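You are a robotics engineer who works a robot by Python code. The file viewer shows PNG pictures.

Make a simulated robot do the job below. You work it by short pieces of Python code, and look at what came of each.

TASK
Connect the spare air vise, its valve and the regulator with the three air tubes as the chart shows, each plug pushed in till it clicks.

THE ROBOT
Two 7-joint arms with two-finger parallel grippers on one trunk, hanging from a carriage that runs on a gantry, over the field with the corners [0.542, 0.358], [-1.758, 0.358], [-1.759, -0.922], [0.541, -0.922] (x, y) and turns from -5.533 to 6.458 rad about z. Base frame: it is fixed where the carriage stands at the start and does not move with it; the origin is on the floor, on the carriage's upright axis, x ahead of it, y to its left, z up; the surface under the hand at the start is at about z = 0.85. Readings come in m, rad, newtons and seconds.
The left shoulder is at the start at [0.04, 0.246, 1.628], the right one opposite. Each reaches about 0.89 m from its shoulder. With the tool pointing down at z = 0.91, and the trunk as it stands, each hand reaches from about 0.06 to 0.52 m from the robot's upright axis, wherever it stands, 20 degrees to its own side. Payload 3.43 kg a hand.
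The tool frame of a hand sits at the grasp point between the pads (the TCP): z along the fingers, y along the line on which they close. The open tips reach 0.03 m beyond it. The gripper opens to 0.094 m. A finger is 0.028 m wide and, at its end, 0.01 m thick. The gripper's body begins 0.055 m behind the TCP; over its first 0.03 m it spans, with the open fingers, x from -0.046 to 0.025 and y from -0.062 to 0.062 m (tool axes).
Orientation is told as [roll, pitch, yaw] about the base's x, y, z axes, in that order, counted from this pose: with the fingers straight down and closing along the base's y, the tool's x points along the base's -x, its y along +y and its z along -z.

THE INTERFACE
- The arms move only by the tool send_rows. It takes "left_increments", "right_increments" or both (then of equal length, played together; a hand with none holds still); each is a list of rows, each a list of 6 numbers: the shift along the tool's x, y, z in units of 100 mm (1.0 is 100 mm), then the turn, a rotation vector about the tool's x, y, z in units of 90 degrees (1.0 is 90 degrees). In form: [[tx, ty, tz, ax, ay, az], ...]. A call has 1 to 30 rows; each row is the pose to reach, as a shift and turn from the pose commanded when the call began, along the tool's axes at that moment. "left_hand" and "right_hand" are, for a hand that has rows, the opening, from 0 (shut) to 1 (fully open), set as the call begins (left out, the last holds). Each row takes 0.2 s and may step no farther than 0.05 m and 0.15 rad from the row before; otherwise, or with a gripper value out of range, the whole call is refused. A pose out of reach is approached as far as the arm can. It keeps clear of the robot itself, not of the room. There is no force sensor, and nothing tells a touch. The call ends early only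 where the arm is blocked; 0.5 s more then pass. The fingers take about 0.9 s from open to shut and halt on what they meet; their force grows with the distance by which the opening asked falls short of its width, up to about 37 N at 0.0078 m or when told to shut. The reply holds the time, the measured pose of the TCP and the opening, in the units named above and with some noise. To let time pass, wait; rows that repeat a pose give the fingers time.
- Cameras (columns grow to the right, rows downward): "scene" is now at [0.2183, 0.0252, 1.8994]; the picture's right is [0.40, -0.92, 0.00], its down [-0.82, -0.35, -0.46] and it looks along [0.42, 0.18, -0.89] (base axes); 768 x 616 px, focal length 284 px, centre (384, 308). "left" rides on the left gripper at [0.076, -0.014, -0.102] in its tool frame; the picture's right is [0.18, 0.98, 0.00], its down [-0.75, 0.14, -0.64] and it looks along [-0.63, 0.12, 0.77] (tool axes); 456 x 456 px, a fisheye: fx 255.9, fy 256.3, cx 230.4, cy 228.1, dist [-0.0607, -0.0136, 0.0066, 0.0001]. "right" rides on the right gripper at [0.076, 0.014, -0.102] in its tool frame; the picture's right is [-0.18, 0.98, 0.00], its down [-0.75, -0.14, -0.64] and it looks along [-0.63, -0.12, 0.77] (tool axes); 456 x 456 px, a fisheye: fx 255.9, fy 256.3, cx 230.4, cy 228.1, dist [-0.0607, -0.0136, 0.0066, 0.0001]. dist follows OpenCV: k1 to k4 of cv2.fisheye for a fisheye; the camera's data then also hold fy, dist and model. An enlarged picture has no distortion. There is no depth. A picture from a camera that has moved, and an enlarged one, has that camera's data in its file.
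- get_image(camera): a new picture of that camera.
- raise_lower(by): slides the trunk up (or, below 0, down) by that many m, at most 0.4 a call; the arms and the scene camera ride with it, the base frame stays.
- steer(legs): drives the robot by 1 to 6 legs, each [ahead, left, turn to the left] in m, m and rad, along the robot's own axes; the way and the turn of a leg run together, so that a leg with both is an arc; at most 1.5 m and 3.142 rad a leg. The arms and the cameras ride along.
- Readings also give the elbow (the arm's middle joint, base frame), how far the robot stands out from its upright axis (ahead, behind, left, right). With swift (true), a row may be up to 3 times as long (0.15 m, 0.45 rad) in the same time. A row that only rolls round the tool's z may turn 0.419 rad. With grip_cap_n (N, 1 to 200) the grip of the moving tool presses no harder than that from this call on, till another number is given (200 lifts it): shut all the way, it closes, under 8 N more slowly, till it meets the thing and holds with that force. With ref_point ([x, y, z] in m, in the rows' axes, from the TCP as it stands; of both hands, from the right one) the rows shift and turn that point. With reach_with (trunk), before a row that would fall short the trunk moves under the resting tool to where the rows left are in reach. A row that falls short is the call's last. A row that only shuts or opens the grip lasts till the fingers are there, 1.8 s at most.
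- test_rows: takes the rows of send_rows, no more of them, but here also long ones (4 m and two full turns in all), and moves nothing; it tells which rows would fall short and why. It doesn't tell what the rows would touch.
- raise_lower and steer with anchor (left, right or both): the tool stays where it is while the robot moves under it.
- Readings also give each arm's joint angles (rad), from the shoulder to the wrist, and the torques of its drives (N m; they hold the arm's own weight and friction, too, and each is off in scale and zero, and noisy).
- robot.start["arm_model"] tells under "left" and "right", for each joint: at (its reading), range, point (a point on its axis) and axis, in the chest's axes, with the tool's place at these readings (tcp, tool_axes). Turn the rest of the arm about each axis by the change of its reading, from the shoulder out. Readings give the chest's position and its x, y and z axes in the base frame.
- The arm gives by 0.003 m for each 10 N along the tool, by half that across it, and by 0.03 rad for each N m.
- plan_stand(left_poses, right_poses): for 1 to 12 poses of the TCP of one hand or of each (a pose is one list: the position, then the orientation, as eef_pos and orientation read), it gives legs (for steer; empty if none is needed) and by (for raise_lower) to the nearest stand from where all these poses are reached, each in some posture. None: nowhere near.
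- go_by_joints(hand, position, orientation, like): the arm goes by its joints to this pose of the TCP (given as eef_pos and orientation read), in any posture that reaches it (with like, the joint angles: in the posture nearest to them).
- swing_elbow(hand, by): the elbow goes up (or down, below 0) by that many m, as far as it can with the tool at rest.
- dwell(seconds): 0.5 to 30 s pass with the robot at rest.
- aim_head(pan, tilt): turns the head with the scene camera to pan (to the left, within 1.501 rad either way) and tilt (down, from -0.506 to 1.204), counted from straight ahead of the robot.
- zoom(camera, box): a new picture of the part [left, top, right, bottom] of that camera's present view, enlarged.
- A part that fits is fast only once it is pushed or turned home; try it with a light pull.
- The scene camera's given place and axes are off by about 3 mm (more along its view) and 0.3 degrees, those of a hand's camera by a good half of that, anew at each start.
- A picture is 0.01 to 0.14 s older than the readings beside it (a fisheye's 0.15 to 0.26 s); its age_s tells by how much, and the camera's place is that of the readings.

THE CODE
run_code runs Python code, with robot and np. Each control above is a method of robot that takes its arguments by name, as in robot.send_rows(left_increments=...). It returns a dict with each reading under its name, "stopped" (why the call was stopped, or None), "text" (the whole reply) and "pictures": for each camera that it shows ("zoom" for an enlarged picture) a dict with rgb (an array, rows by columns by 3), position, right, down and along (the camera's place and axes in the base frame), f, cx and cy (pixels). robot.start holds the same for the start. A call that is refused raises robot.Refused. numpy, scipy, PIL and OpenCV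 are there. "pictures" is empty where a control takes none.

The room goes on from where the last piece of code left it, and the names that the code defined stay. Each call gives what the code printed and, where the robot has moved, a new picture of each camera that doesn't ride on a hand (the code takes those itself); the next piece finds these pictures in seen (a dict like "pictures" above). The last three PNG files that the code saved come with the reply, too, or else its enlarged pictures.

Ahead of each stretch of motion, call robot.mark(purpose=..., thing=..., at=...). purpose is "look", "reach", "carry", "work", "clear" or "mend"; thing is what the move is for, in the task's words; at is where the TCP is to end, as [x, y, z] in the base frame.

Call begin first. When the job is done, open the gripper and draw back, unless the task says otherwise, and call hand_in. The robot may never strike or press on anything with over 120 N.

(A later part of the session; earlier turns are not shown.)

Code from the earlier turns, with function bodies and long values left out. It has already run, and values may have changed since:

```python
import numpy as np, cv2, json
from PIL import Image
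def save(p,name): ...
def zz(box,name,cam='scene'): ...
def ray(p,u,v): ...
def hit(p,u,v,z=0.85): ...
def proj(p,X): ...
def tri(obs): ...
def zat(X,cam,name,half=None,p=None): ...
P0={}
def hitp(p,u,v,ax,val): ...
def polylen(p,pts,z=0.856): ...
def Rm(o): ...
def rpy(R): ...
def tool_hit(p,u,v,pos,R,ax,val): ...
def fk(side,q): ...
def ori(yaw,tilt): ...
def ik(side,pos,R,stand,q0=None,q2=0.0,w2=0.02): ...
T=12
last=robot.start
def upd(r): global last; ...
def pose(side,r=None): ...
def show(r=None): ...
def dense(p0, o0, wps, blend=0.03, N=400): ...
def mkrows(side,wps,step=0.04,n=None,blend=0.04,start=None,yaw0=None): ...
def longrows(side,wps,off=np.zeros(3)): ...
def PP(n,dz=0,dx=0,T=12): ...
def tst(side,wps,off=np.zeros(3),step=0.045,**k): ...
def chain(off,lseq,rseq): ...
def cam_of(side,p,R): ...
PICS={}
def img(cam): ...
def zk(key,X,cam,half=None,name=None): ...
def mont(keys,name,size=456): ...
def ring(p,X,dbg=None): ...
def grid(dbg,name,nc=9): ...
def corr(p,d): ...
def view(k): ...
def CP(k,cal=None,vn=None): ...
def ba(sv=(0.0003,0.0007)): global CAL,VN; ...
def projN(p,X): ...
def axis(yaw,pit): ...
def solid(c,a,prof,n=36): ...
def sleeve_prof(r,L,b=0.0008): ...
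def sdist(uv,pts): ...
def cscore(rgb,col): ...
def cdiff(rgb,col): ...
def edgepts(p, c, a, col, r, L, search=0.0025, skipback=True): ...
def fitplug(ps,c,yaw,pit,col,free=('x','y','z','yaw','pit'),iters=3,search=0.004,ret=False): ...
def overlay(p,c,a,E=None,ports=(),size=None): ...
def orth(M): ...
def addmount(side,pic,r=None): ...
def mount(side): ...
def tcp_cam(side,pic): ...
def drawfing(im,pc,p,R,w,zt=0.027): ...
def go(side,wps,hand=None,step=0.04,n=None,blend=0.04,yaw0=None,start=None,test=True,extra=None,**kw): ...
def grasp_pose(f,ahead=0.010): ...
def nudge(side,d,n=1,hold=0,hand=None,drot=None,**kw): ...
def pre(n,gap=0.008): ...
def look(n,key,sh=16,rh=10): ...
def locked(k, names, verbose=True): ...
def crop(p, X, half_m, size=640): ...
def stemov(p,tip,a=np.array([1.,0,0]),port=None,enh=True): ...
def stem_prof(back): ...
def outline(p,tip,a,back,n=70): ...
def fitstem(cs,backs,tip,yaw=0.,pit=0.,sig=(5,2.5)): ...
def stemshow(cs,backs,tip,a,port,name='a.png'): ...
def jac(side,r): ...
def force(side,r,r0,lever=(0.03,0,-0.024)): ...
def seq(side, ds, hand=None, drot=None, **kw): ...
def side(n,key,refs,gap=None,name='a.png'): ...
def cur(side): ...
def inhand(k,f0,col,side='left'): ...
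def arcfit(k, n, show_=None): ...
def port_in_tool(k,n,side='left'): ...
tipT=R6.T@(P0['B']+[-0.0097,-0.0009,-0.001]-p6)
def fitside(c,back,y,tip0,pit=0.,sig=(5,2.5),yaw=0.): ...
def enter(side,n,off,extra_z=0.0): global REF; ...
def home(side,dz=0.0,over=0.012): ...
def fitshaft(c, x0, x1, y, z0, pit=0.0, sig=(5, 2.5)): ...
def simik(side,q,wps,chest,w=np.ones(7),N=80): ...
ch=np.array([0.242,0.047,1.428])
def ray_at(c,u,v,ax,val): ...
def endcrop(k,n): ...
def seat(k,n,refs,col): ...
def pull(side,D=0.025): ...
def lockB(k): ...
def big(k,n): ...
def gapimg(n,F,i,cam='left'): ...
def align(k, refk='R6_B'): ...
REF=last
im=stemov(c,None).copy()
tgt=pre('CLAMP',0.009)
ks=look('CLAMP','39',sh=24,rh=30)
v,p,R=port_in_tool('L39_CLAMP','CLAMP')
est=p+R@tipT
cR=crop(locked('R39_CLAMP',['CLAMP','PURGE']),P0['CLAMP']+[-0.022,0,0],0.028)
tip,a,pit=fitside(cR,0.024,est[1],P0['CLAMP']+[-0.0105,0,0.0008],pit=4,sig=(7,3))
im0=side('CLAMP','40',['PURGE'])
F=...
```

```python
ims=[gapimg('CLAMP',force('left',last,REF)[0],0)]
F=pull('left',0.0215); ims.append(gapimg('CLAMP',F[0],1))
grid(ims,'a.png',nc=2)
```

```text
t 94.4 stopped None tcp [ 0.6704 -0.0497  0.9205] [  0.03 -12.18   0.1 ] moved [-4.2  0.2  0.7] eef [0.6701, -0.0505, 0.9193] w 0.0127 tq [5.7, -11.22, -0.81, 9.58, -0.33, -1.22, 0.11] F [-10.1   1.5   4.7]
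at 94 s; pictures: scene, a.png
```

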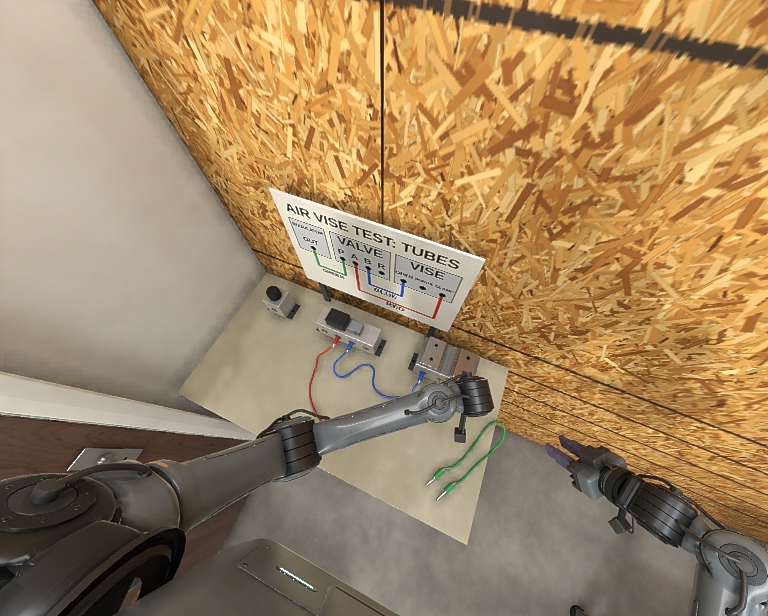

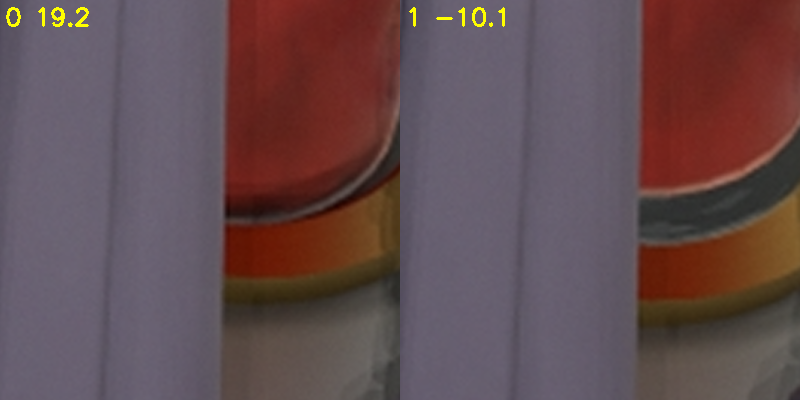

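```python
robot.mark(purpose='mend',thing='press the red plug home in CLAMP until it clicks',at=[0.6755,-0.05,0.9205])
r=seq('left',[[f*0.031,0,0] for f in(0.22,0.46,0.66,0.82,0.94,1,1)])
ims=[gapimg('CLAMP',force('left',r,REF)[0],0)]
grid(ims,'a.png',nc=1)
```

```text
t 95.8 stopped None tcp [ 0.6769 -0.0502  0.9188] [ 0.94 -9.63 -0.25] moved [ 6.7 -0.1 -1.2] eef [0.6768, -0.05, 0.9186] w 0.0127 tq [18.5, -5.6, 6.33, 9.69, 1.8, 4.82, 0.02] F [ 31.6  -8.1 -13.4]
at 96 s; pictures: scene, a.png
```

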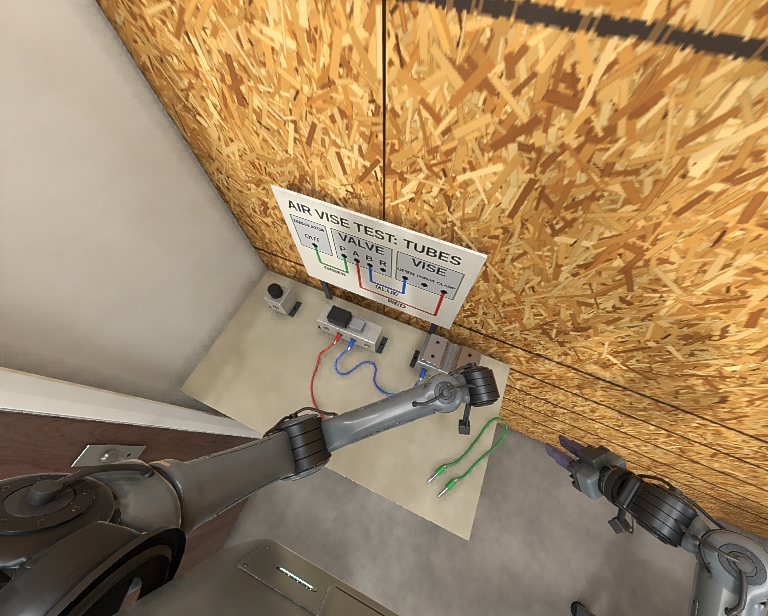

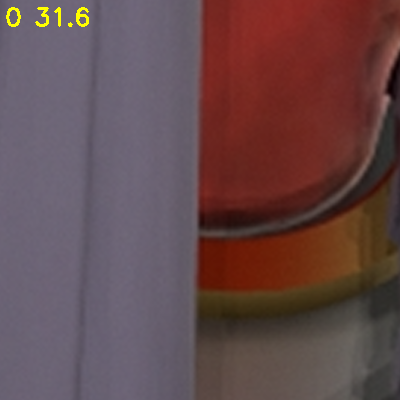

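```python
def slowpull(side,n,D0,stop=11.7,maxsteps=4,st=0.0013):
    r=seq(side,[[-f*D0,0,0] for f in(0.3,0.6,0.84,0.96,1)]); F=force(side,r,REF); ims=[gapimg(n,F[0],0,side)]
    for i in range(1,maxsteps+1):
        if F[0]<-stop: break
        r=seq(side,[[-st,0,0]]); F=force(side,r,REF); ims.append(gapimg(n,F[0],i,side))
    grid(ims,'a.png',nc=len(ims)); return F
robot.mark(purpose='work',thing='light pull on the red plug in CLAMP',at=[0.675,-0.05,0.9205])
F=slowpull('left','CLAMP',0.0265)
```

```text
t 97.0 stopped None tcp [ 0.6773 -0.0501  0.9186] [  0.1  -12.    -0.02] moved [ 0.4 -0.  -0.1] eef [0.6779, -0.0504, 0.9179] w 0.0122 tq [6.08, -12.23, -1.37, 10.35, -0.37, -1.05, 0.12] F [-10.6   0.5   6.2]
t 97.2 stopped None tcp [ 0.6771 -0.0489  0.919 ] [  0.11 -12.07   0.09] moved [-0.5  1.4  0.8] eef [0.6778, -0.0504, 0.9179] w 0.0122 tq [5.35, -11.96, -1.47, 9.75, -0.5, -1.16, 0.15] F [-11.2   0.5   4.9]
t 97.6 stopped None tcp [ 0.6754 -0.0497  0.9192] [  0.07 -12.26   0.09] moved [-2.  -0.1  0.8] eef [0.6777, -0.0504, 0.9179] w 0.0122 tq [4.61, -12.36, -1.79, 10.04, -0.56, -1.45, 0.15] F [-13.3   1.1   6.4]
at 98 s; pictures: scene, a.png
```

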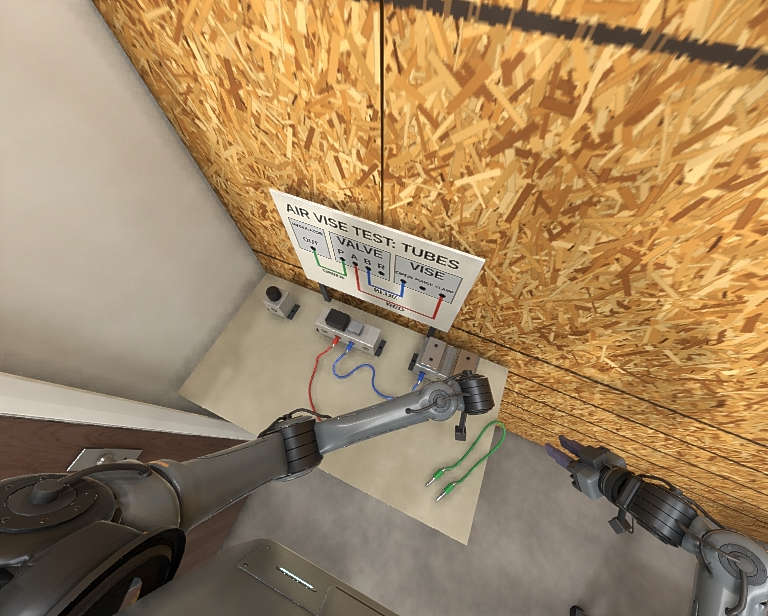

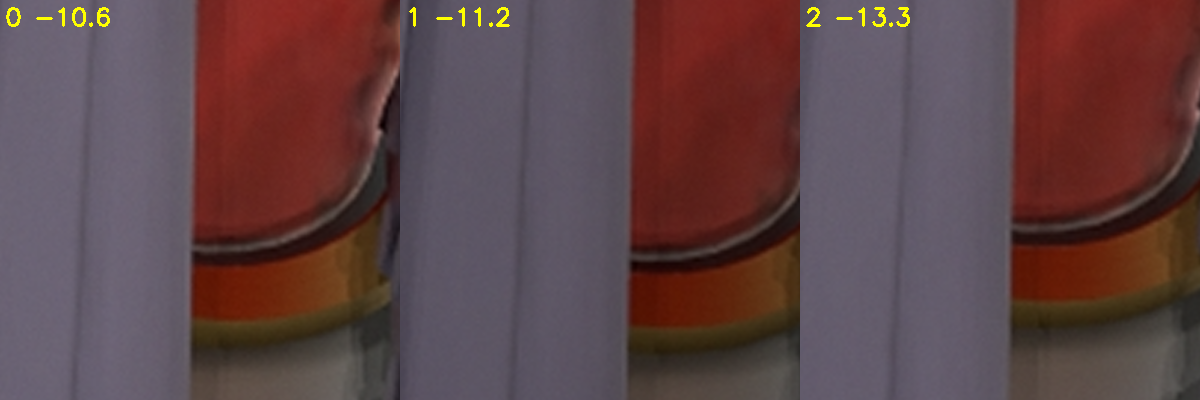

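```python
robot.mark(purpose='clear',thing='red tube plug in vise port CLAMP',at=(cur('left')[0]+[-0.004,0,0]).tolist())
seq('left',[[0.003,0,0],[0.004,0,0],[0.004,0,0]],hand=0.32)
assert last['left_width']>0.022
p,R=cur('left'); g=np.array([0.6705,P0['OPEN'][1],0.9185])
robot.mark(purpose='reach',thing='blue tube plug in vise port OPEN',at=g.tolist())
go('left',[(p+[-0.004,0,0.038],ori(0,T)),(g+[-0.002,0,0.038],ori(0,T)),(g,ori(0,T))],step=0.024,blend=0.016)
zk('L42_OPEN',P0['OPEN']+[-0.012,0,0],'left',half=45); zk('R42_OPEN',P0['OPEN']+[-0.012,0,0],'right',half=30)
f=inhand('L42_OPEN',dict(c=P0['OPEN']+[-0.0125,0,0],yaw=0.),'blue')
mont([overlay(CP('L42_OPEN'),f['c'],f['a']),'R42_OPEN'],'a.png',size=600)
```

```text
t 98.4 stopped None tcp [ 0.6715 -0.0502  0.9176] [ -0.23 -11.8    0.11] moved [-5.1 -0.1 -1. ] eef [0.6722, -0.0513, 0.9191] w 0.0304 tq [9.05, -9.94, 1.51, 8.75, 0.14, 0.0, 0.05] F [-0.2 -0.3 -0.3]
t 100.7 rows 10 stopped None tcp [0.6704 0.0548 0.9183] [  0.17 -12.24   0.04] err mm [-0.11  0.62 -0.18] w 0.0304 elb [0.3609, 0.2948, 1.0936] q [0.155, 0.061, -0.693, 1.604, -0.176, -1.522, 0.873]
c [0.6869 0.0543 0.8926] yaw 0.10 pit 0.00 r 6.95 L 25.90 med 1.31 [76]
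sleeve from TCP (ahead,left,up) mm [ 16.52  -0.55 -25.73] dyaw 0.07
at 101 s; pictures: scene, a.png
```

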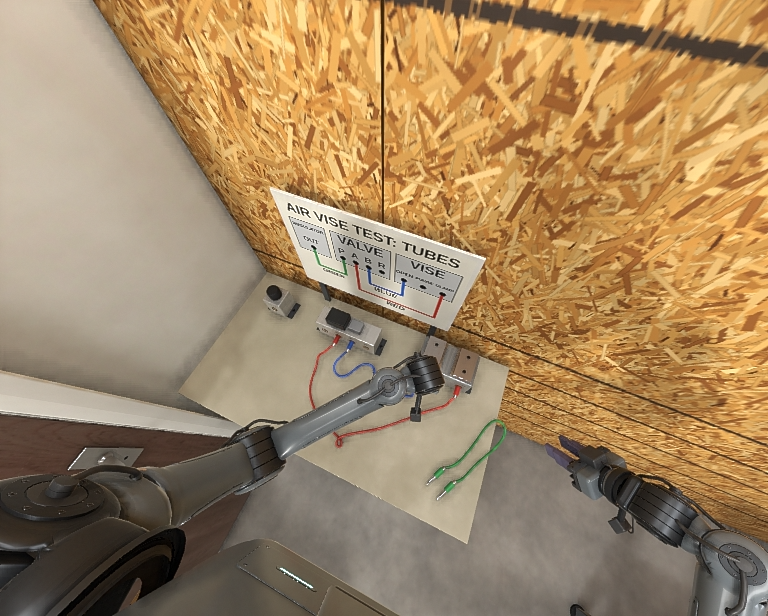

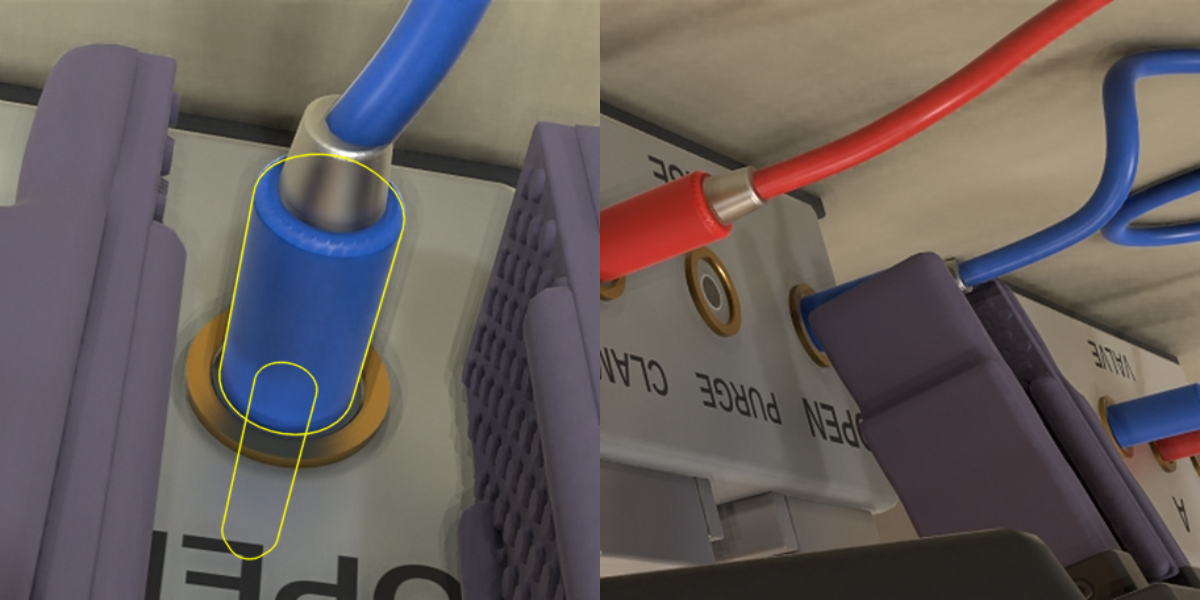

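```python
seq('left',[[0,-0.0005,0]]*4,hand=0.0); REF=last
assert 0.011<last['left_width']<0.0145
robot.mark(purpose='work',thing='press the blue plug in OPEN until it clicks',at=[0.672,0.0542,0.9185])
r=seq('left',[[f*0.0205,0,0] for f in(0.25,0.55,0.8,0.95,1,1)])
im=gapimg('OPEN',force('left',r,REF)[0],0); Image.fromarray(im).save('b.png')
```

```text
t 102.1 stopped None tcp [0.6681 0.0543 0.919 ] [  0.05 -12.21   0.13] moved [-1.7 -0.2  0.5] eef [0.6689, 0.0545, 0.92] w 0.0125 tq [8.0, -6.08, 1.28, 9.07, 0.19, 0.11, 0.09] F [ 1.1  0.2 -2.2]
t 103.4 stopped None tcp [0.6741 0.0545 0.917 ] [  0.7  -10.12  -0.28] moved [ 5.5  0.  -2.5] eef [0.673, 0.0551, 0.9169] w 0.0126 tq [16.89, -4.37, 5.83, 9.99, 1.34, 4.48, 0.01] F [ 27.7  -5.2 -10.4]
at 103 s; pictures: scene, b.png
```

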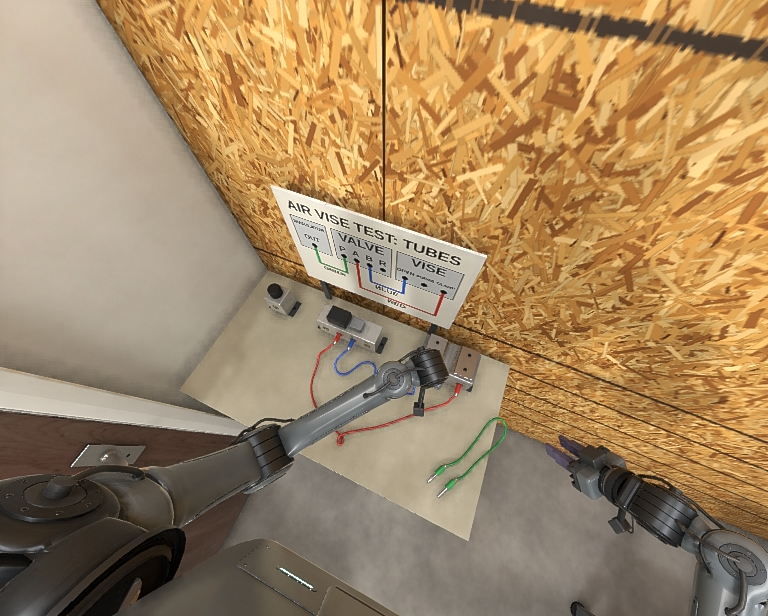

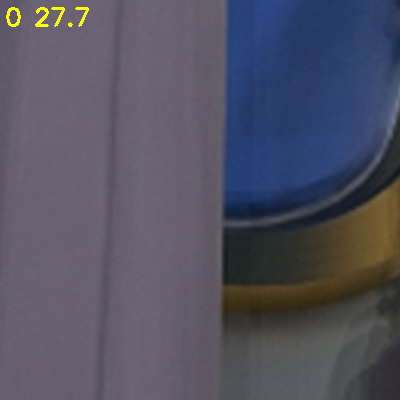

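```python
r=seq('left',[[0.002,0,0],[0.0035,0,0],[0.0035,0,0]])
Fp=force('left',r,REF)[0]
robot.mark(purpose='work',thing='light pull on the blue plug in OPEN',at=[0.674,0.0542,0.918])
F=slowpull('left','OPEN',(Fp+9.5)/1.65/1000)
```

```text
t 104.1 stopped None tcp [0.6756 0.0545 0.9178] [ 0.74 -9.85 -0.21] moved [ 2.1 -0.2  0.9] eef [0.6748, 0.0531, 0.918] w 0.0125 tq [18.29, -5.1, 6.09, 10.24, 1.42, 4.85, -0.04] F [ 29.6  -5.8 -10.4]
t 105.4 stopped None tcp [0.675  0.0543 0.9166] [  0.11 -12.     0.06] moved [-0.2  0.4 -1.3] eef [0.6744, 0.0556, 0.917] w 0.0125 tq [6.06, -6.7, -0.61, 10.78, -0.11, -0.88, 0.14] F [-8.3  1.   6.6]
t 105.7 stopped None tcp [0.675  0.0543 0.9167] [  0.1  -12.07   0.09] moved [ 0.3 -0.6 -0.2] eef [0.6743, 0.0556, 0.9171] w 0.0125 tq [6.02, -7.08, -0.98, 10.87, -0.23, -1.07, 0.14] F [-10.    1.    7.6]
t 106.4 stopped None tcp [0.6724 0.0547 0.9177] [  0.   -12.25   0.13] moved [-2.3 -0.2  0.9] eef [0.6728, 0.0549, 0.9183] w 0.0125 tq [5.48, -6.63, -0.81, 10.8, -0.24, -1.29, 0.14] F [-10.8   1.8   7.9]
t 107.0 stopped None tcp [0.6701 0.0546 0.9172] [ -0.01 -12.17   0.05] moved [-2.5 -0.2 -0.8] eef [0.6699, 0.0539, 0.9176] w 0.0125 tq [5.55, -6.28, -0.59, 10.58, -0.21, -1.29, 0.14] F [-10.3   2.1   7.3]
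t 107.3 stopped None tcp [0.67   0.0537 0.917 ] [  0.13 -12.11   0.01] moved [ 0.  -0.5 -0.4] eef [0.6706, 0.0549, 0.9184] w 0.0125 tq [5.72, -6.8, -0.61, 10.5, -0.3, -1.13, 0.07] F [-9.9  1.2  6.7]
at 107 s; pictures: scene, a.png
```

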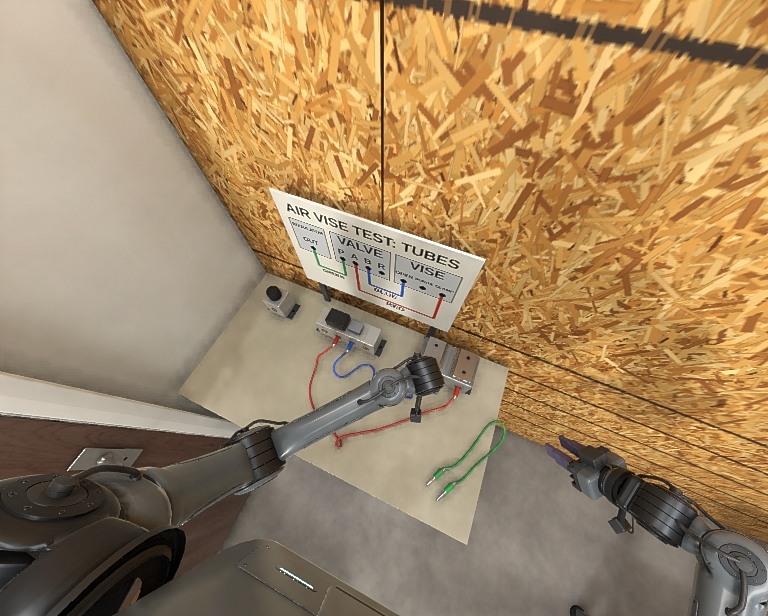

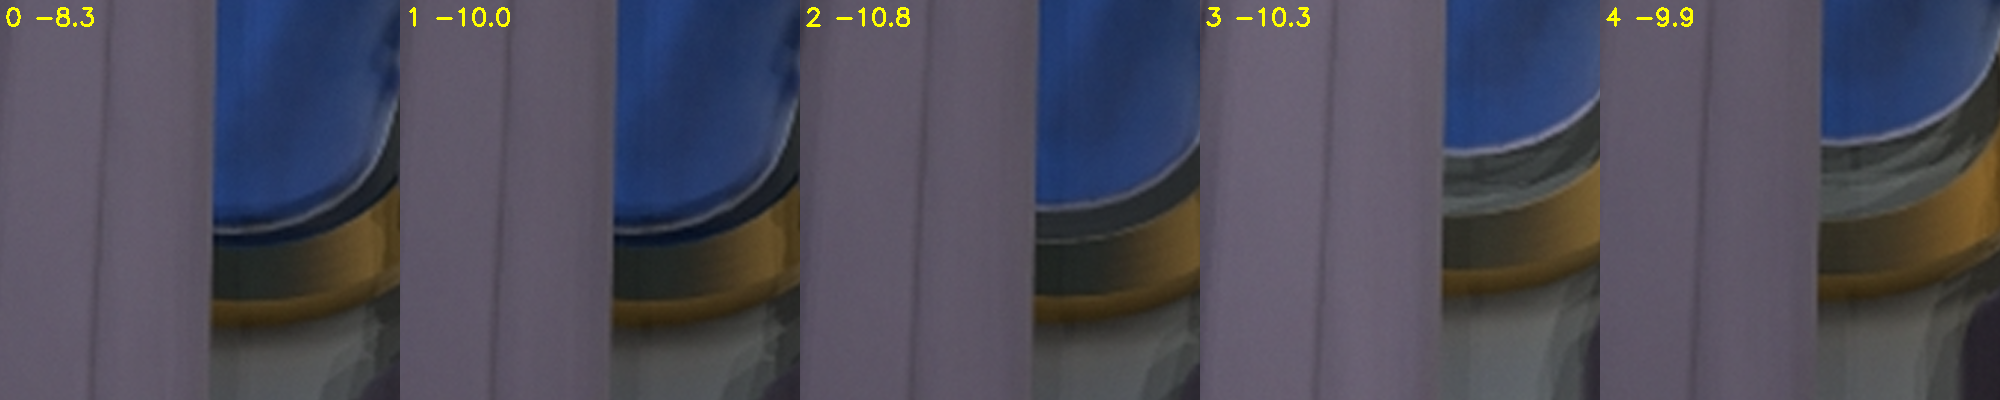

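```python
robot.mark(purpose='mend',thing='blue plug: grip farther back and press it home in OPEN until it clicks',at=[0.672,0.0542,0.918])
seq('left',[[0.001,0,0],[0.001,0,0]],hand=0.23)
seq('left',[[0,0,0],[0,0,0],[0,0,0]],hand=0.0); REF=last
zk('L43_OPEN',P0['OPEN']+[-0.012,0,0],'left',half=45)
r=seq('left',[[f*0.032,0,0] for f in(0.2,0.45,0.75,1,1)])
zk('L44_OPEN',P0['OPEN']+[-0.012,0,0],'left',half=45); zk('R44_OPEN',P0['OPEN']+[-0.012,0,0],'right',half=24)
mont(['L43_OPEN','L44_OPEN',big('L44_OPEN','OPEN'),'R44_OPEN'],'a.png',size=480)
```

```text
t 108.2 stopped None tcp [0.666  0.0548 0.9182] [  0.14 -12.19  -0.45] moved [-4.3  0.4  0.5] eef [0.6666, 0.0541, 0.9179] w 0.0215 tq [8.11, -5.44, 1.01, 8.87, 0.19, 0.04, 0.07] F [-0.2  0.2 -0.4]
t 109.4 stopped None tcp [0.6658 0.0548 0.918 ] [  0.15 -12.16  -0.45] moved [-0.5  0.3 -0.1] eef [0.6664, 0.0541, 0.9177] w 0.0126 tq [8.0, -5.64, 1.18, 8.96, 0.19, 0.05, 0.09] F [-0.1  0.2 -0.2]
t 110.7 stopped None tcp [0.6772 0.0547 0.9155] [ 0.7  -9.77 -0.45] moved [11.1  0.3 -2.4] eef [0.6777, 0.0551, 0.917] w 0.0126 tq [19.39, -2.96, 7.28, 10.12, 1.52, 5.47, -0.07] F [ 34.5  -6.  -13.1]
at 111 s; pictures: scene, a.png
```

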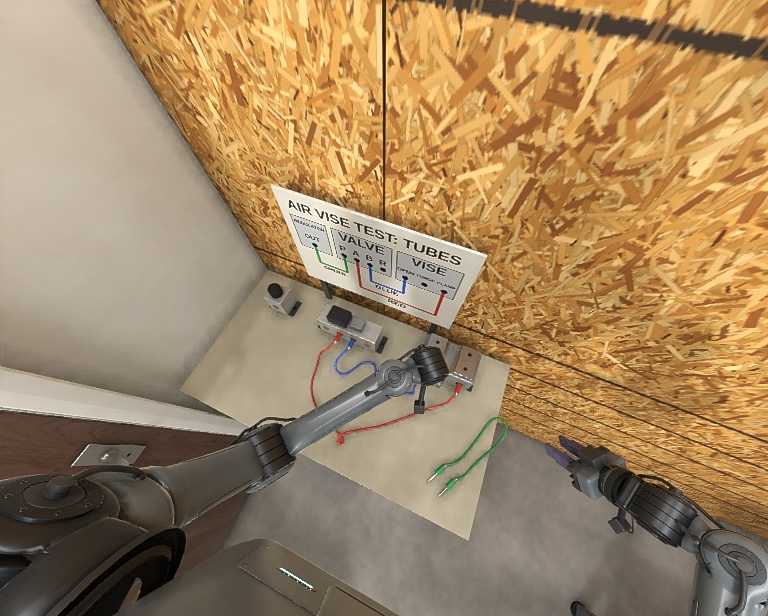

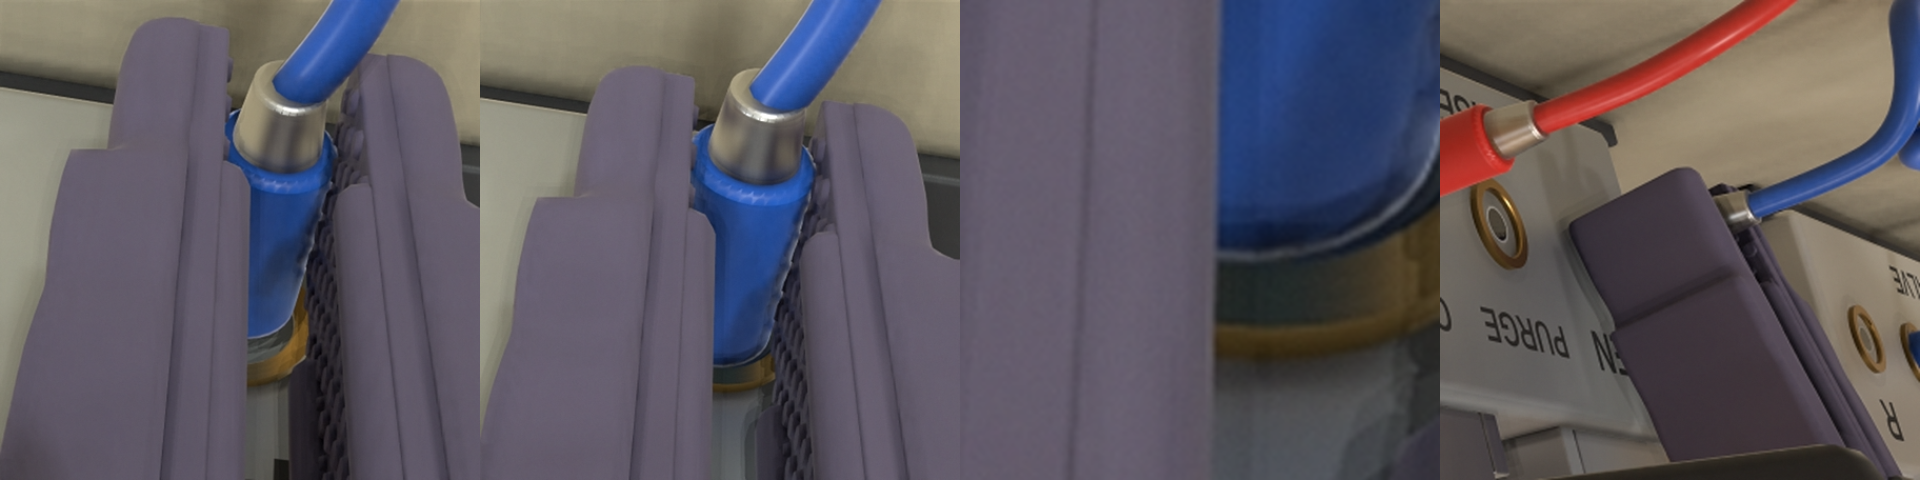

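```python
robot.mark(purpose='work',thing='light pull on the blue plug in OPEN',at=[0.677,0.0542,0.917])
F=slowpull('left','OPEN',(34.5+9.5)/1.65/1000,stop=12.5,maxsteps=3)
```

```text
t 111.9 stopped None tcp [0.6763 0.0546 0.9173] [ -0.13 -11.88  -0.23] moved [-1.1 -0.3  1.1] eef [0.6765, 0.0545, 0.9155] w 0.0126 tq [6.22, -6.64, -0.74, 10.7, -0.22, -1.07, 0.09] F [-9.3  1.   7.4]
t 112.4 stopped None tcp [0.6771 0.0552 0.9171] [ -0.19 -12.27  -0.12] moved [0.7 0.7 0.7] eef [0.6763, 0.0545, 0.9156] w 0.0126 tq [4.98, -6.62, -1.2, 10.59, -0.28, -1.46, 0.13] F [-11.7   1.6   8. ]
t 113.0 stopped None tcp [0.6742 0.0558 0.9156] [  0.13 -12.27  -0.18] moved [-2.5  0.9 -0.8] eef [0.6745, 0.0546, 0.9148] w 0.0126 tq [5.35, -6.79, -1.01, 10.61, -0.28, -1.31, 0.1] F [-10.9   1.3   7.7]
t 113.5 stopped None tcp [0.6731 0.0554 0.9161] [  0.02 -12.17  -0.11] moved [-1.2  0.2  0.9] eef [0.6707, 0.0537, 0.9157] w 0.0126 tq [5.58, -6.91, -0.55, 10.66, -0.37, -1.09, 0.07] F [-9.9  0.7  7.1]
at 114 s; pictures: scene, a.png
```

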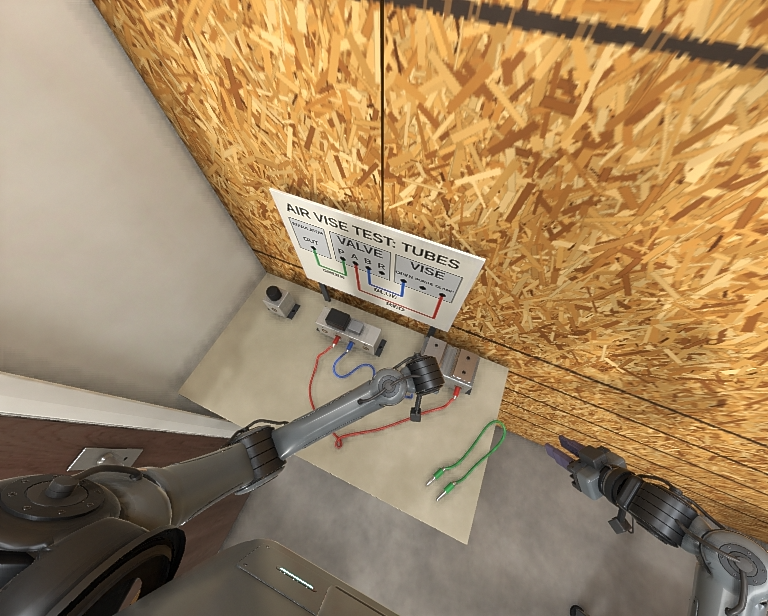

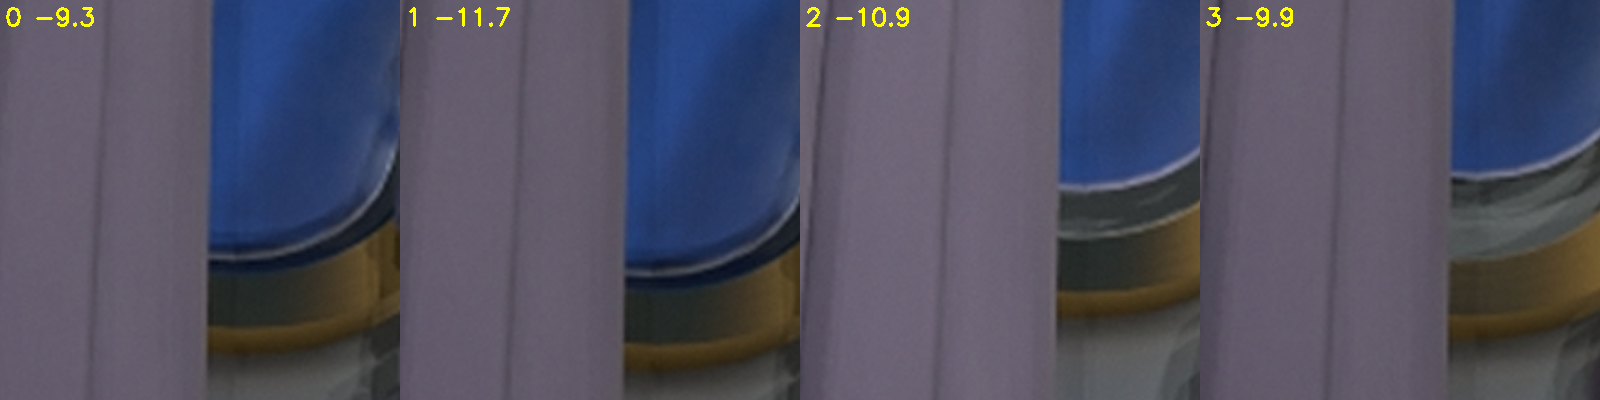

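```python
robot.mark(purpose='mend',thing='blue plug: grip farther back and press it home in OPEN',at=[0.672,0.0542,0.919])
seq('left',[[0,0,0.002],[0,0,0.002]],hand=0.23)
seq('left',[[0,0,0],[0,0,0],[0,0,0]],hand=0.0); REF=last
r=seq('left',[[f*0.020,0,0] for f in(0.25,0.55,0.8,0.95,1,1)]); Fp=force('left',r,REF)[0]
ims=[gapimg('OPEN',Fp,0)]
robot.mark(purpose='work',thing='light pull on the blue plug in OPEN',at=[0.672,0.0542,0.919])
D=(Fp+6)/1.65/1000
r=seq('left',[[-f*D,0,0] for f in(0.35,0.7,0.92,1,1)]); ims.append(gapimg('OPEN',force('left',r,REF)[0],1))
grid(ims,'a.png',nc=2)
```

```text
t 114.5 stopped None tcp [0.6666 0.0546 0.9182] [ -0.08 -12.2   -0.14] moved [-5.3  0.1  2.3] eef [0.6661, 0.0546, 0.9184] w 0.0215 tq [8.31, -4.99, 1.01, 8.96, 0.24, 0.09, 0.12] F [ 0.4  0.1 -0.2]
t 115.7 stopped None tcp [0.6668 0.0547 0.9181] [ -0.07 -12.21  -0.14] moved [ 0.4  0.  -0.2] eef [0.6663, 0.0546, 0.9183] w 0.0125 tq [7.85, -5.63, 1.34, 9.08, 0.21, 0.02, 0.1] F [-0.1  0.2  0.3]
t 117.0 stopped None tcp [0.6717 0.0543 0.9188] [  0.43 -10.83  -0.25] moved [ 5.2 -0.3  0.6] eef [0.6729, 0.0555, 0.9196] w 0.0125 tq [14.61, -4.93, 5.21, 8.97, 1.04, 3.66, -0.02] F [ 22.9  -5.1 -10.3]
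t 118.1 stopped None tcp [0.6724 0.0561 0.9178] [  0.02 -12.06  -0.  ] moved [ 0.1  1.2 -1.4] eef [0.6719, 0.0547, 0.9182] w 0.0125 tq [6.7, -6.38, -0.43, 9.61, -0.09, -0.46, 0.12] F [-5.  -0.5  2.6]
at 118 s; pictures: scene, a.png
```

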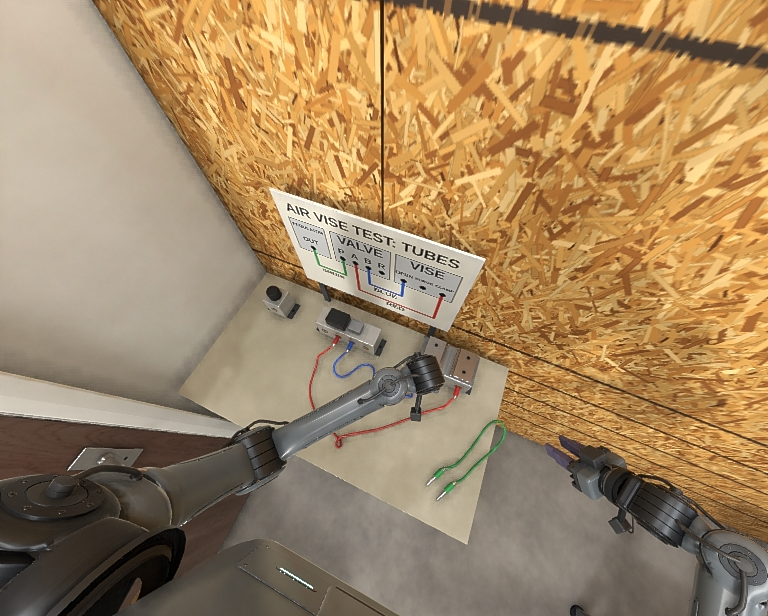

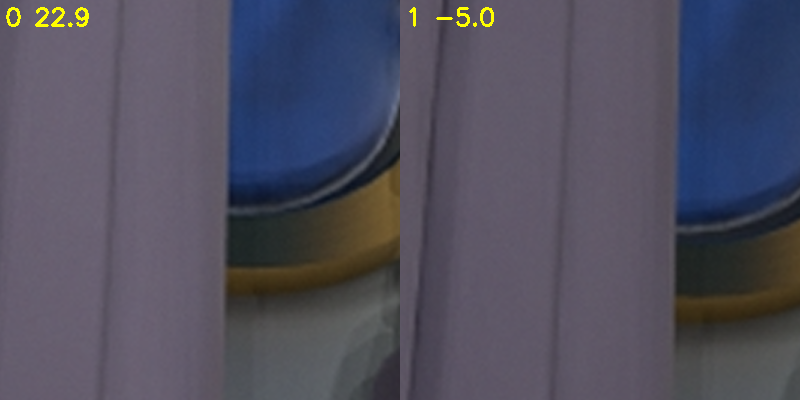

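```python
robot.mark(purpose='clear',thing='blue tube plug in vise port OPEN',at=(cur('left')[0]+[-0.001,0,0]).tolist())
seq('left',[[0.002,0,0],[0.002,0,0],[0.002,0,0]],hand=0.32)
assert last['left_width']>0.022
p,R=cur('left'); g=np.array([0.673,P0['CLAMP'][1],0.9195])
robot.mark(purpose='reach',thing='red tube plug in vise port CLAMP, to check its hold',at=g.tolist())
go('left',[(p+[-0.003,0,0.038],ori(0,T)),(g+[-0.003,0,0.038],ori(0,T)),(g,ori(0,T))],step=0.024,blend=0.016)
zk('L45_CLAMP',P0['CLAMP']+[-0.012,0,0],'left',half=45); zk('S45_red',[0.45,0.2,0.857],'scene',half=30)
f=inhand('L45_CLAMP',dict(c=P0['CLAMP']+[-0.0125,0,0],yaw=0.),'red')
mont([overlay(CP('L45_CLAMP'),f['c'],f['a']),'S45_red'],'a.png',size=600)
```

```text
t 118.9 stopped None tcp [0.6714 0.0548 0.9193] [  0.04 -12.12  -0.12] moved [-0.7 -0.6  1.3] eef [0.6706, 0.0551, 0.9193] w 0.0302 tq [7.87, -5.2, 0.94, 9.22, 0.26, 0.16, 0.09] F [ 0.5 -0.4 -0.4]
t 121.1 rows 10 stopped None tcp [ 0.6738 -0.0511  0.918 ] [  0.12 -12.1    0.08] err mm [ 0.84 -1.14 -1.47] w 0.0302 elb [0.4047, 0.228, 1.1171] q [0.318, -0.119, -0.881, 1.33, -0.075, -1.492, 0.962]
c [ 0.6932 -0.0493  0.8891] yaw 0.14 pit 0.00 r 6.95 L 25.90 med 0.65 [75]
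sleeve from TCP (ahead,left,up) mm [ 19.38   1.74 -28.9 ] dyaw 0.06
at 121 s; pictures: scene, a.png
```

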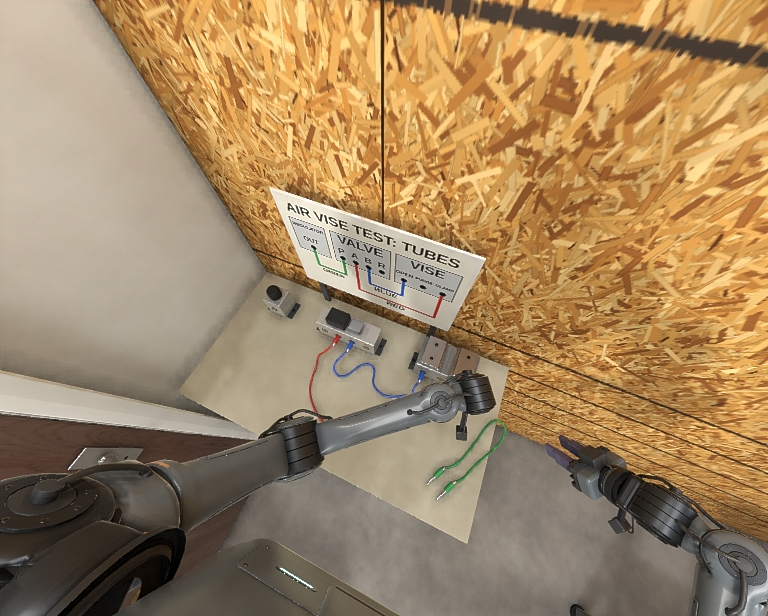

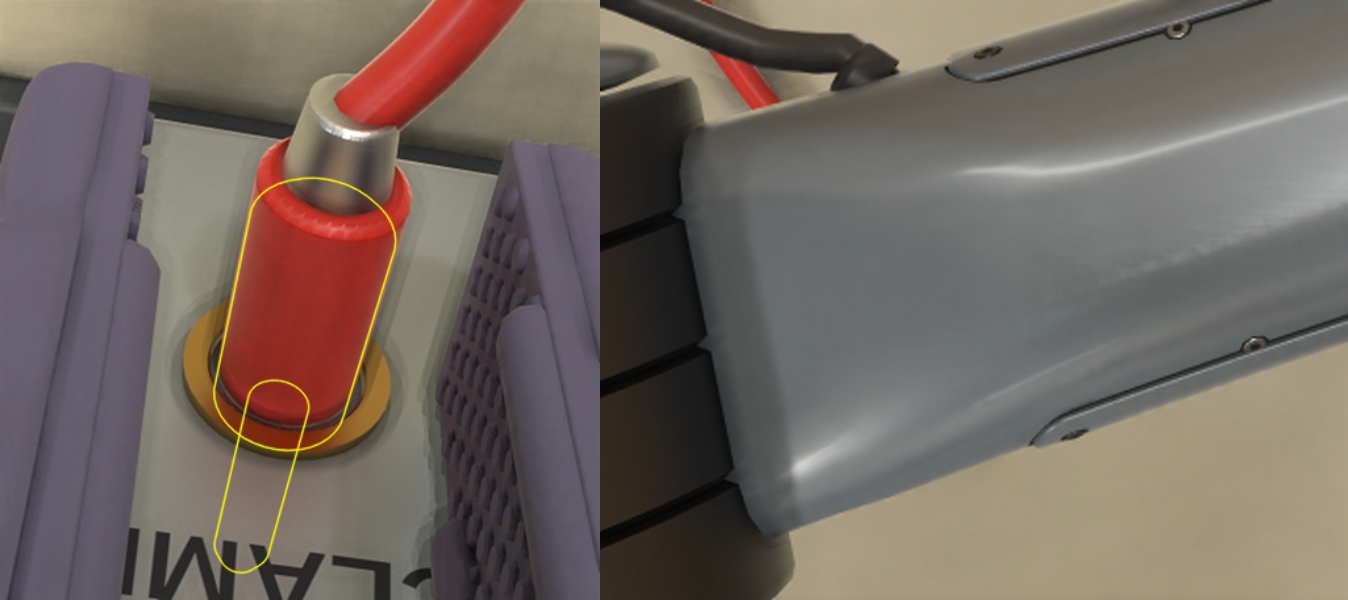

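```python
seq('left',[[-0.001,0.0013,0.0005]]*4,hand=0.0); REF=last
robot.mark(purpose='work',thing='light pull on the red plug in CLAMP',at=[0.672,-0.05,0.919])
F=slowpull('left','CLAMP',0.006,stop=15,maxsteps=3,st=0.0014)
```

```text
t 122.0 stopped None tcp [ 0.6717 -0.0489  0.9205] [  0.05 -12.     0.09] moved [-2.   1.9  2.5] eef [0.6721, -0.0498, 0.9204] w 0.0125 tq [8.98, -9.5, 1.32, 8.83, 0.23, 0.09, 0.1] F [-0.7 -0.8  1.8]
t 123.1 stopped None tcp [ 0.671  -0.0491  0.9196] [  0.05 -12.42   0.03] moved [-0.9  0.2 -0.9] eef [0.6718, -0.0498, 0.9202] w 0.0125 tq [6.09, -10.99, -0.58, 9.09, -0.31, -1.15, 0.12] F [-9.3  1.5  4. ]
t 123.8 stopped None tcp [ 0.6697 -0.0501  0.9191] [  0.11 -12.46   0.1 ] moved [-1.7 -0.6 -0.7] eef [0.6699, -0.0481, 0.9198] w 0.0125 tq [5.29, -11.33, -0.71, 9.43, -0.48, -1.13, 0.05] F [-10.3   0.8   4.1]
t 124.4 stopped None tcp [ 0.6685 -0.0491  0.9204] [  0.02 -12.48   0.03] moved [-1.3  0.   0.9] eef [0.6678, -0.0482, 0.92] w 0.0125 tq [5.24, -10.71, -0.94, 9.39, -0.36, -1.35, 0.11] F [-10.8   1.9   4.6]
t 125.0 stopped None tcp [ 0.6676 -0.0494  0.9193] [  0.06 -12.53   0.12] moved [-0.6 -0.8 -0.8] eef [0.6669, -0.0496, 0.918] w 0.0125 tq [5.27, -10.93, -0.94, 9.57, -0.32, -1.22, 0.14] F [-10.3   1.6   4.7]
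at 125 s; pictures: scene, a.png
```

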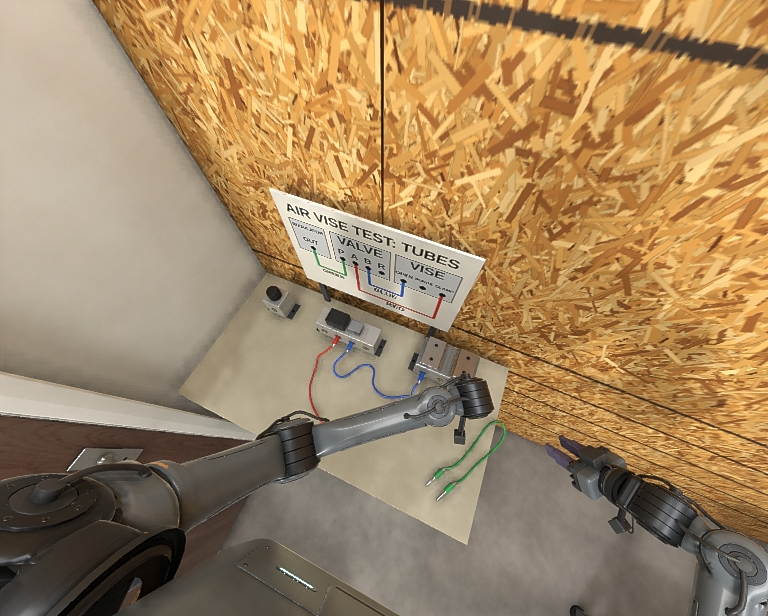

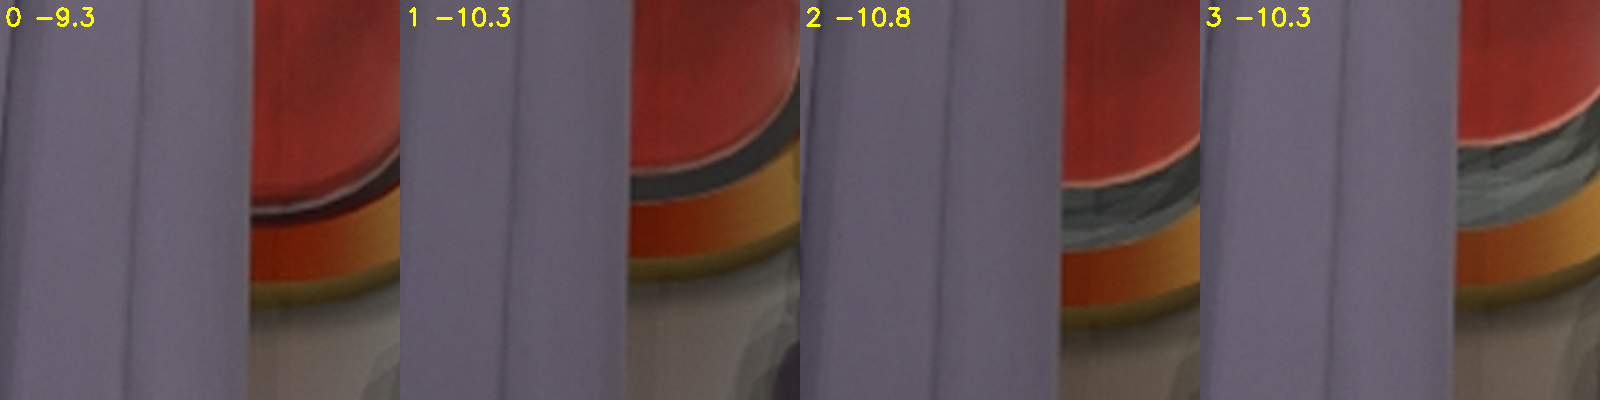

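```python
def presspull(side,n,D,k=1.6):
    r=seq(side,[[f*D,0,0] for f in(0.22,0.5,0.75,0.93,1,1)]); Fp=force(side,r,REF)[0]
    return lightpull(side,n,Fp,k)
def lightpull(side,n,Fp,k=1.65):
    ims=[gapimg(n,Fp,0,side)]
    robot.mark(purpose='work',thing='light pull on the plug in port '+n,at=cur(side)[0].tolist())
    D=(Fp+5.5)/k/1000
    r=seq(side,[[-f*D,0,0] for f in(0.35,0.7,0.92,1,1)]); ims.append(gapimg(n,force(side,r,REF)[0],1,side))
    grid(ims,'a.png',nc=2)
robot.mark(purpose='mend',thing='press the red plug home in CLAMP',at=[0.6725,-0.05,0.9195])
presspull('left','CLAMP',0.024)
zk('S46_green',[0.46,-0.09,0.857],'scene',half=32)
pp=[CP(k) for k in('S46_green','S0_green','R0_green')]
fg1=fitplug(pp,[0.475,-0.072,0.857],np.radians(152),0,'green',free=('x','y','yaw'),iters=4,search=0.005)
fg2=fitplug(pp,[0.457,-0.106,0.857],np.radians(152),0,'green',free=('x','y','yaw'),iters=4,search=0.005)
mont([overlay(dict(p,rgb=overlay(p,fg1['c'],fg1['a'])),fg2['c'],fg2['a']) for p in pp],'b.png')
```

```text
t 126.3 stopped None tcp [ 0.6727 -0.0495  0.9199] [  0.65 -10.81  -0.25] moved [5.4 0.  1.3] eef [0.6735, -0.05, 0.921] w 0.0125 tq [15.24, -6.46, 5.52, 7.89, 1.34, 3.19, -0.01] F [ 22.5  -5.6 -11.8]
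t 127.4 stopped None tcp [ 0.6725 -0.0486  0.9187] [  0.09 -11.99   0.04] moved [-0.6  1.1 -1.7] eef [0.6724, -0.0494, 0.9192] w 0.0125 tq [7.23, -10.31, 0.12, 8.62, -0.1, -0.3, 0.13] F [-4.1 -0.1  0.6]
c [ 0.4776 -0.0743  0.857 ] yaw 151.18 pit 0.00 r 6.95 L 25.90 med 0.45 [90, 84, 90]
c [ 0.459  -0.1083  0.857 ] yaw 151.27 pit 0.00 r 6.95 L 25.90 med 0.54 [90, 84, 90]
at 127 s; pictures: scene, a.png, b.png
```

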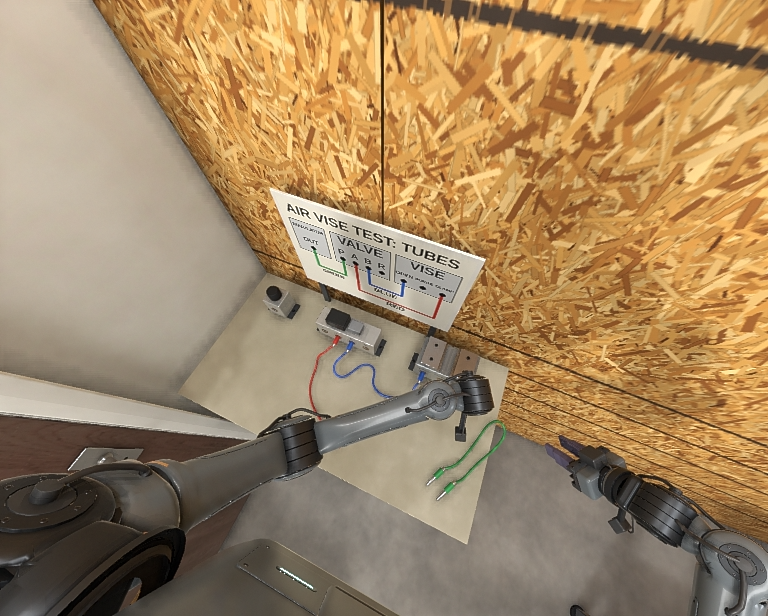

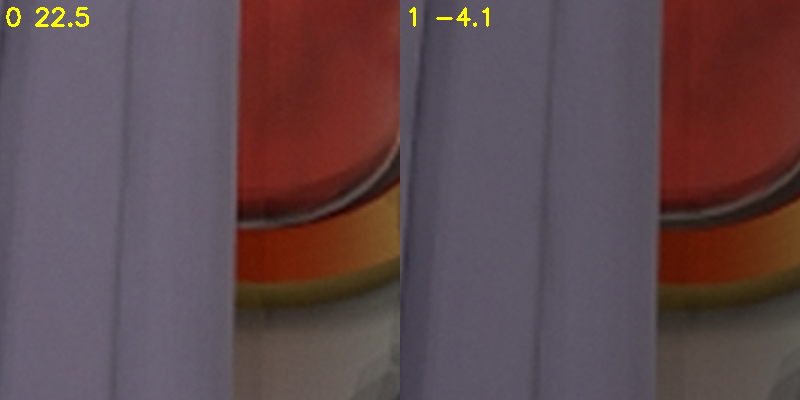

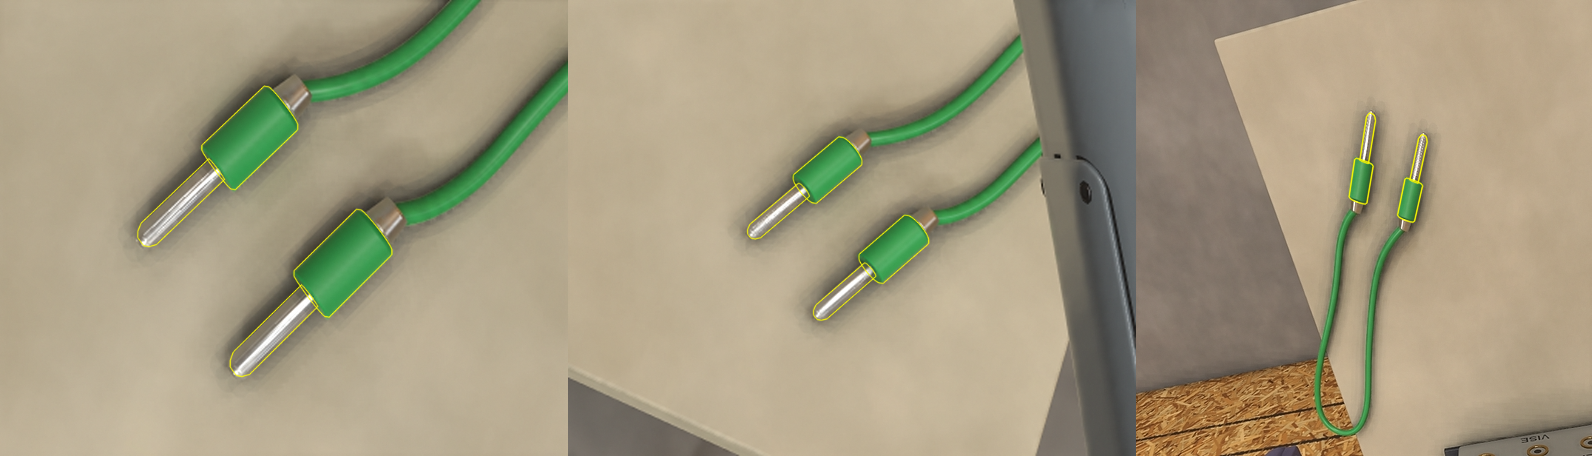

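```python
robot.mark(purpose='clear',thing='red tube plug in vise port CLAMP',at=(cur('left')[0]+[-0.001,0,0]).tolist())
seq('left',[[0.0015,0,0]]*3,hand=0.32)
assert last['left_width']>0.022
gp=grasp_pose(fg1,0.0135); gp[0][2]=0.8828; p,R=cur('left')
wps=[(p+[-0.015,0,0.045],ori(0,T)),(gp[0]+[0.004,0,0.055],ori(146,T)),(gp[0]+[0,0,0.02],gp[1]),gp]
q,E=simik('left',last['left_joint angles'],wps,ch); print(q.round(2),E[-1],E[:,1].max())
rows=mkrows('left',wps,step=0.044,blend=0.035,start=(p,R)); print(len(rows),robot.test_rows(left_increments=rows)['text'])
```

```text
t 128.3 stopped None tcp [ 0.6696 -0.0498  0.9191] [  0.09 -11.93   0.07] moved [-2.8 -0.8  0.2] eef [0.6702, -0.0498, 0.9185] w 0.0307 tq [9.1, -9.99, 1.49, 8.78, 0.24, 0.08, 0.05] F [-0.  -0.   0.2]
[ 0.15 -0.27 -1.17  1.22  0.98 -1.77  2.84] [0.3409 0.1766 1.1138] 0.23608351444052372
24 left hand would fall short: row 12, 13, 14, 15, 16, 17, 18, 19, 20, 21, 22, 23, 24 (row 12: the arm would meet the robot's body; short by 0.004 m and 0.052 rad; another posture of the arm reaches the last pose; with reach_with the robot looks for a place from which the rows are in reach)
at 128 s; pictures: scene
```

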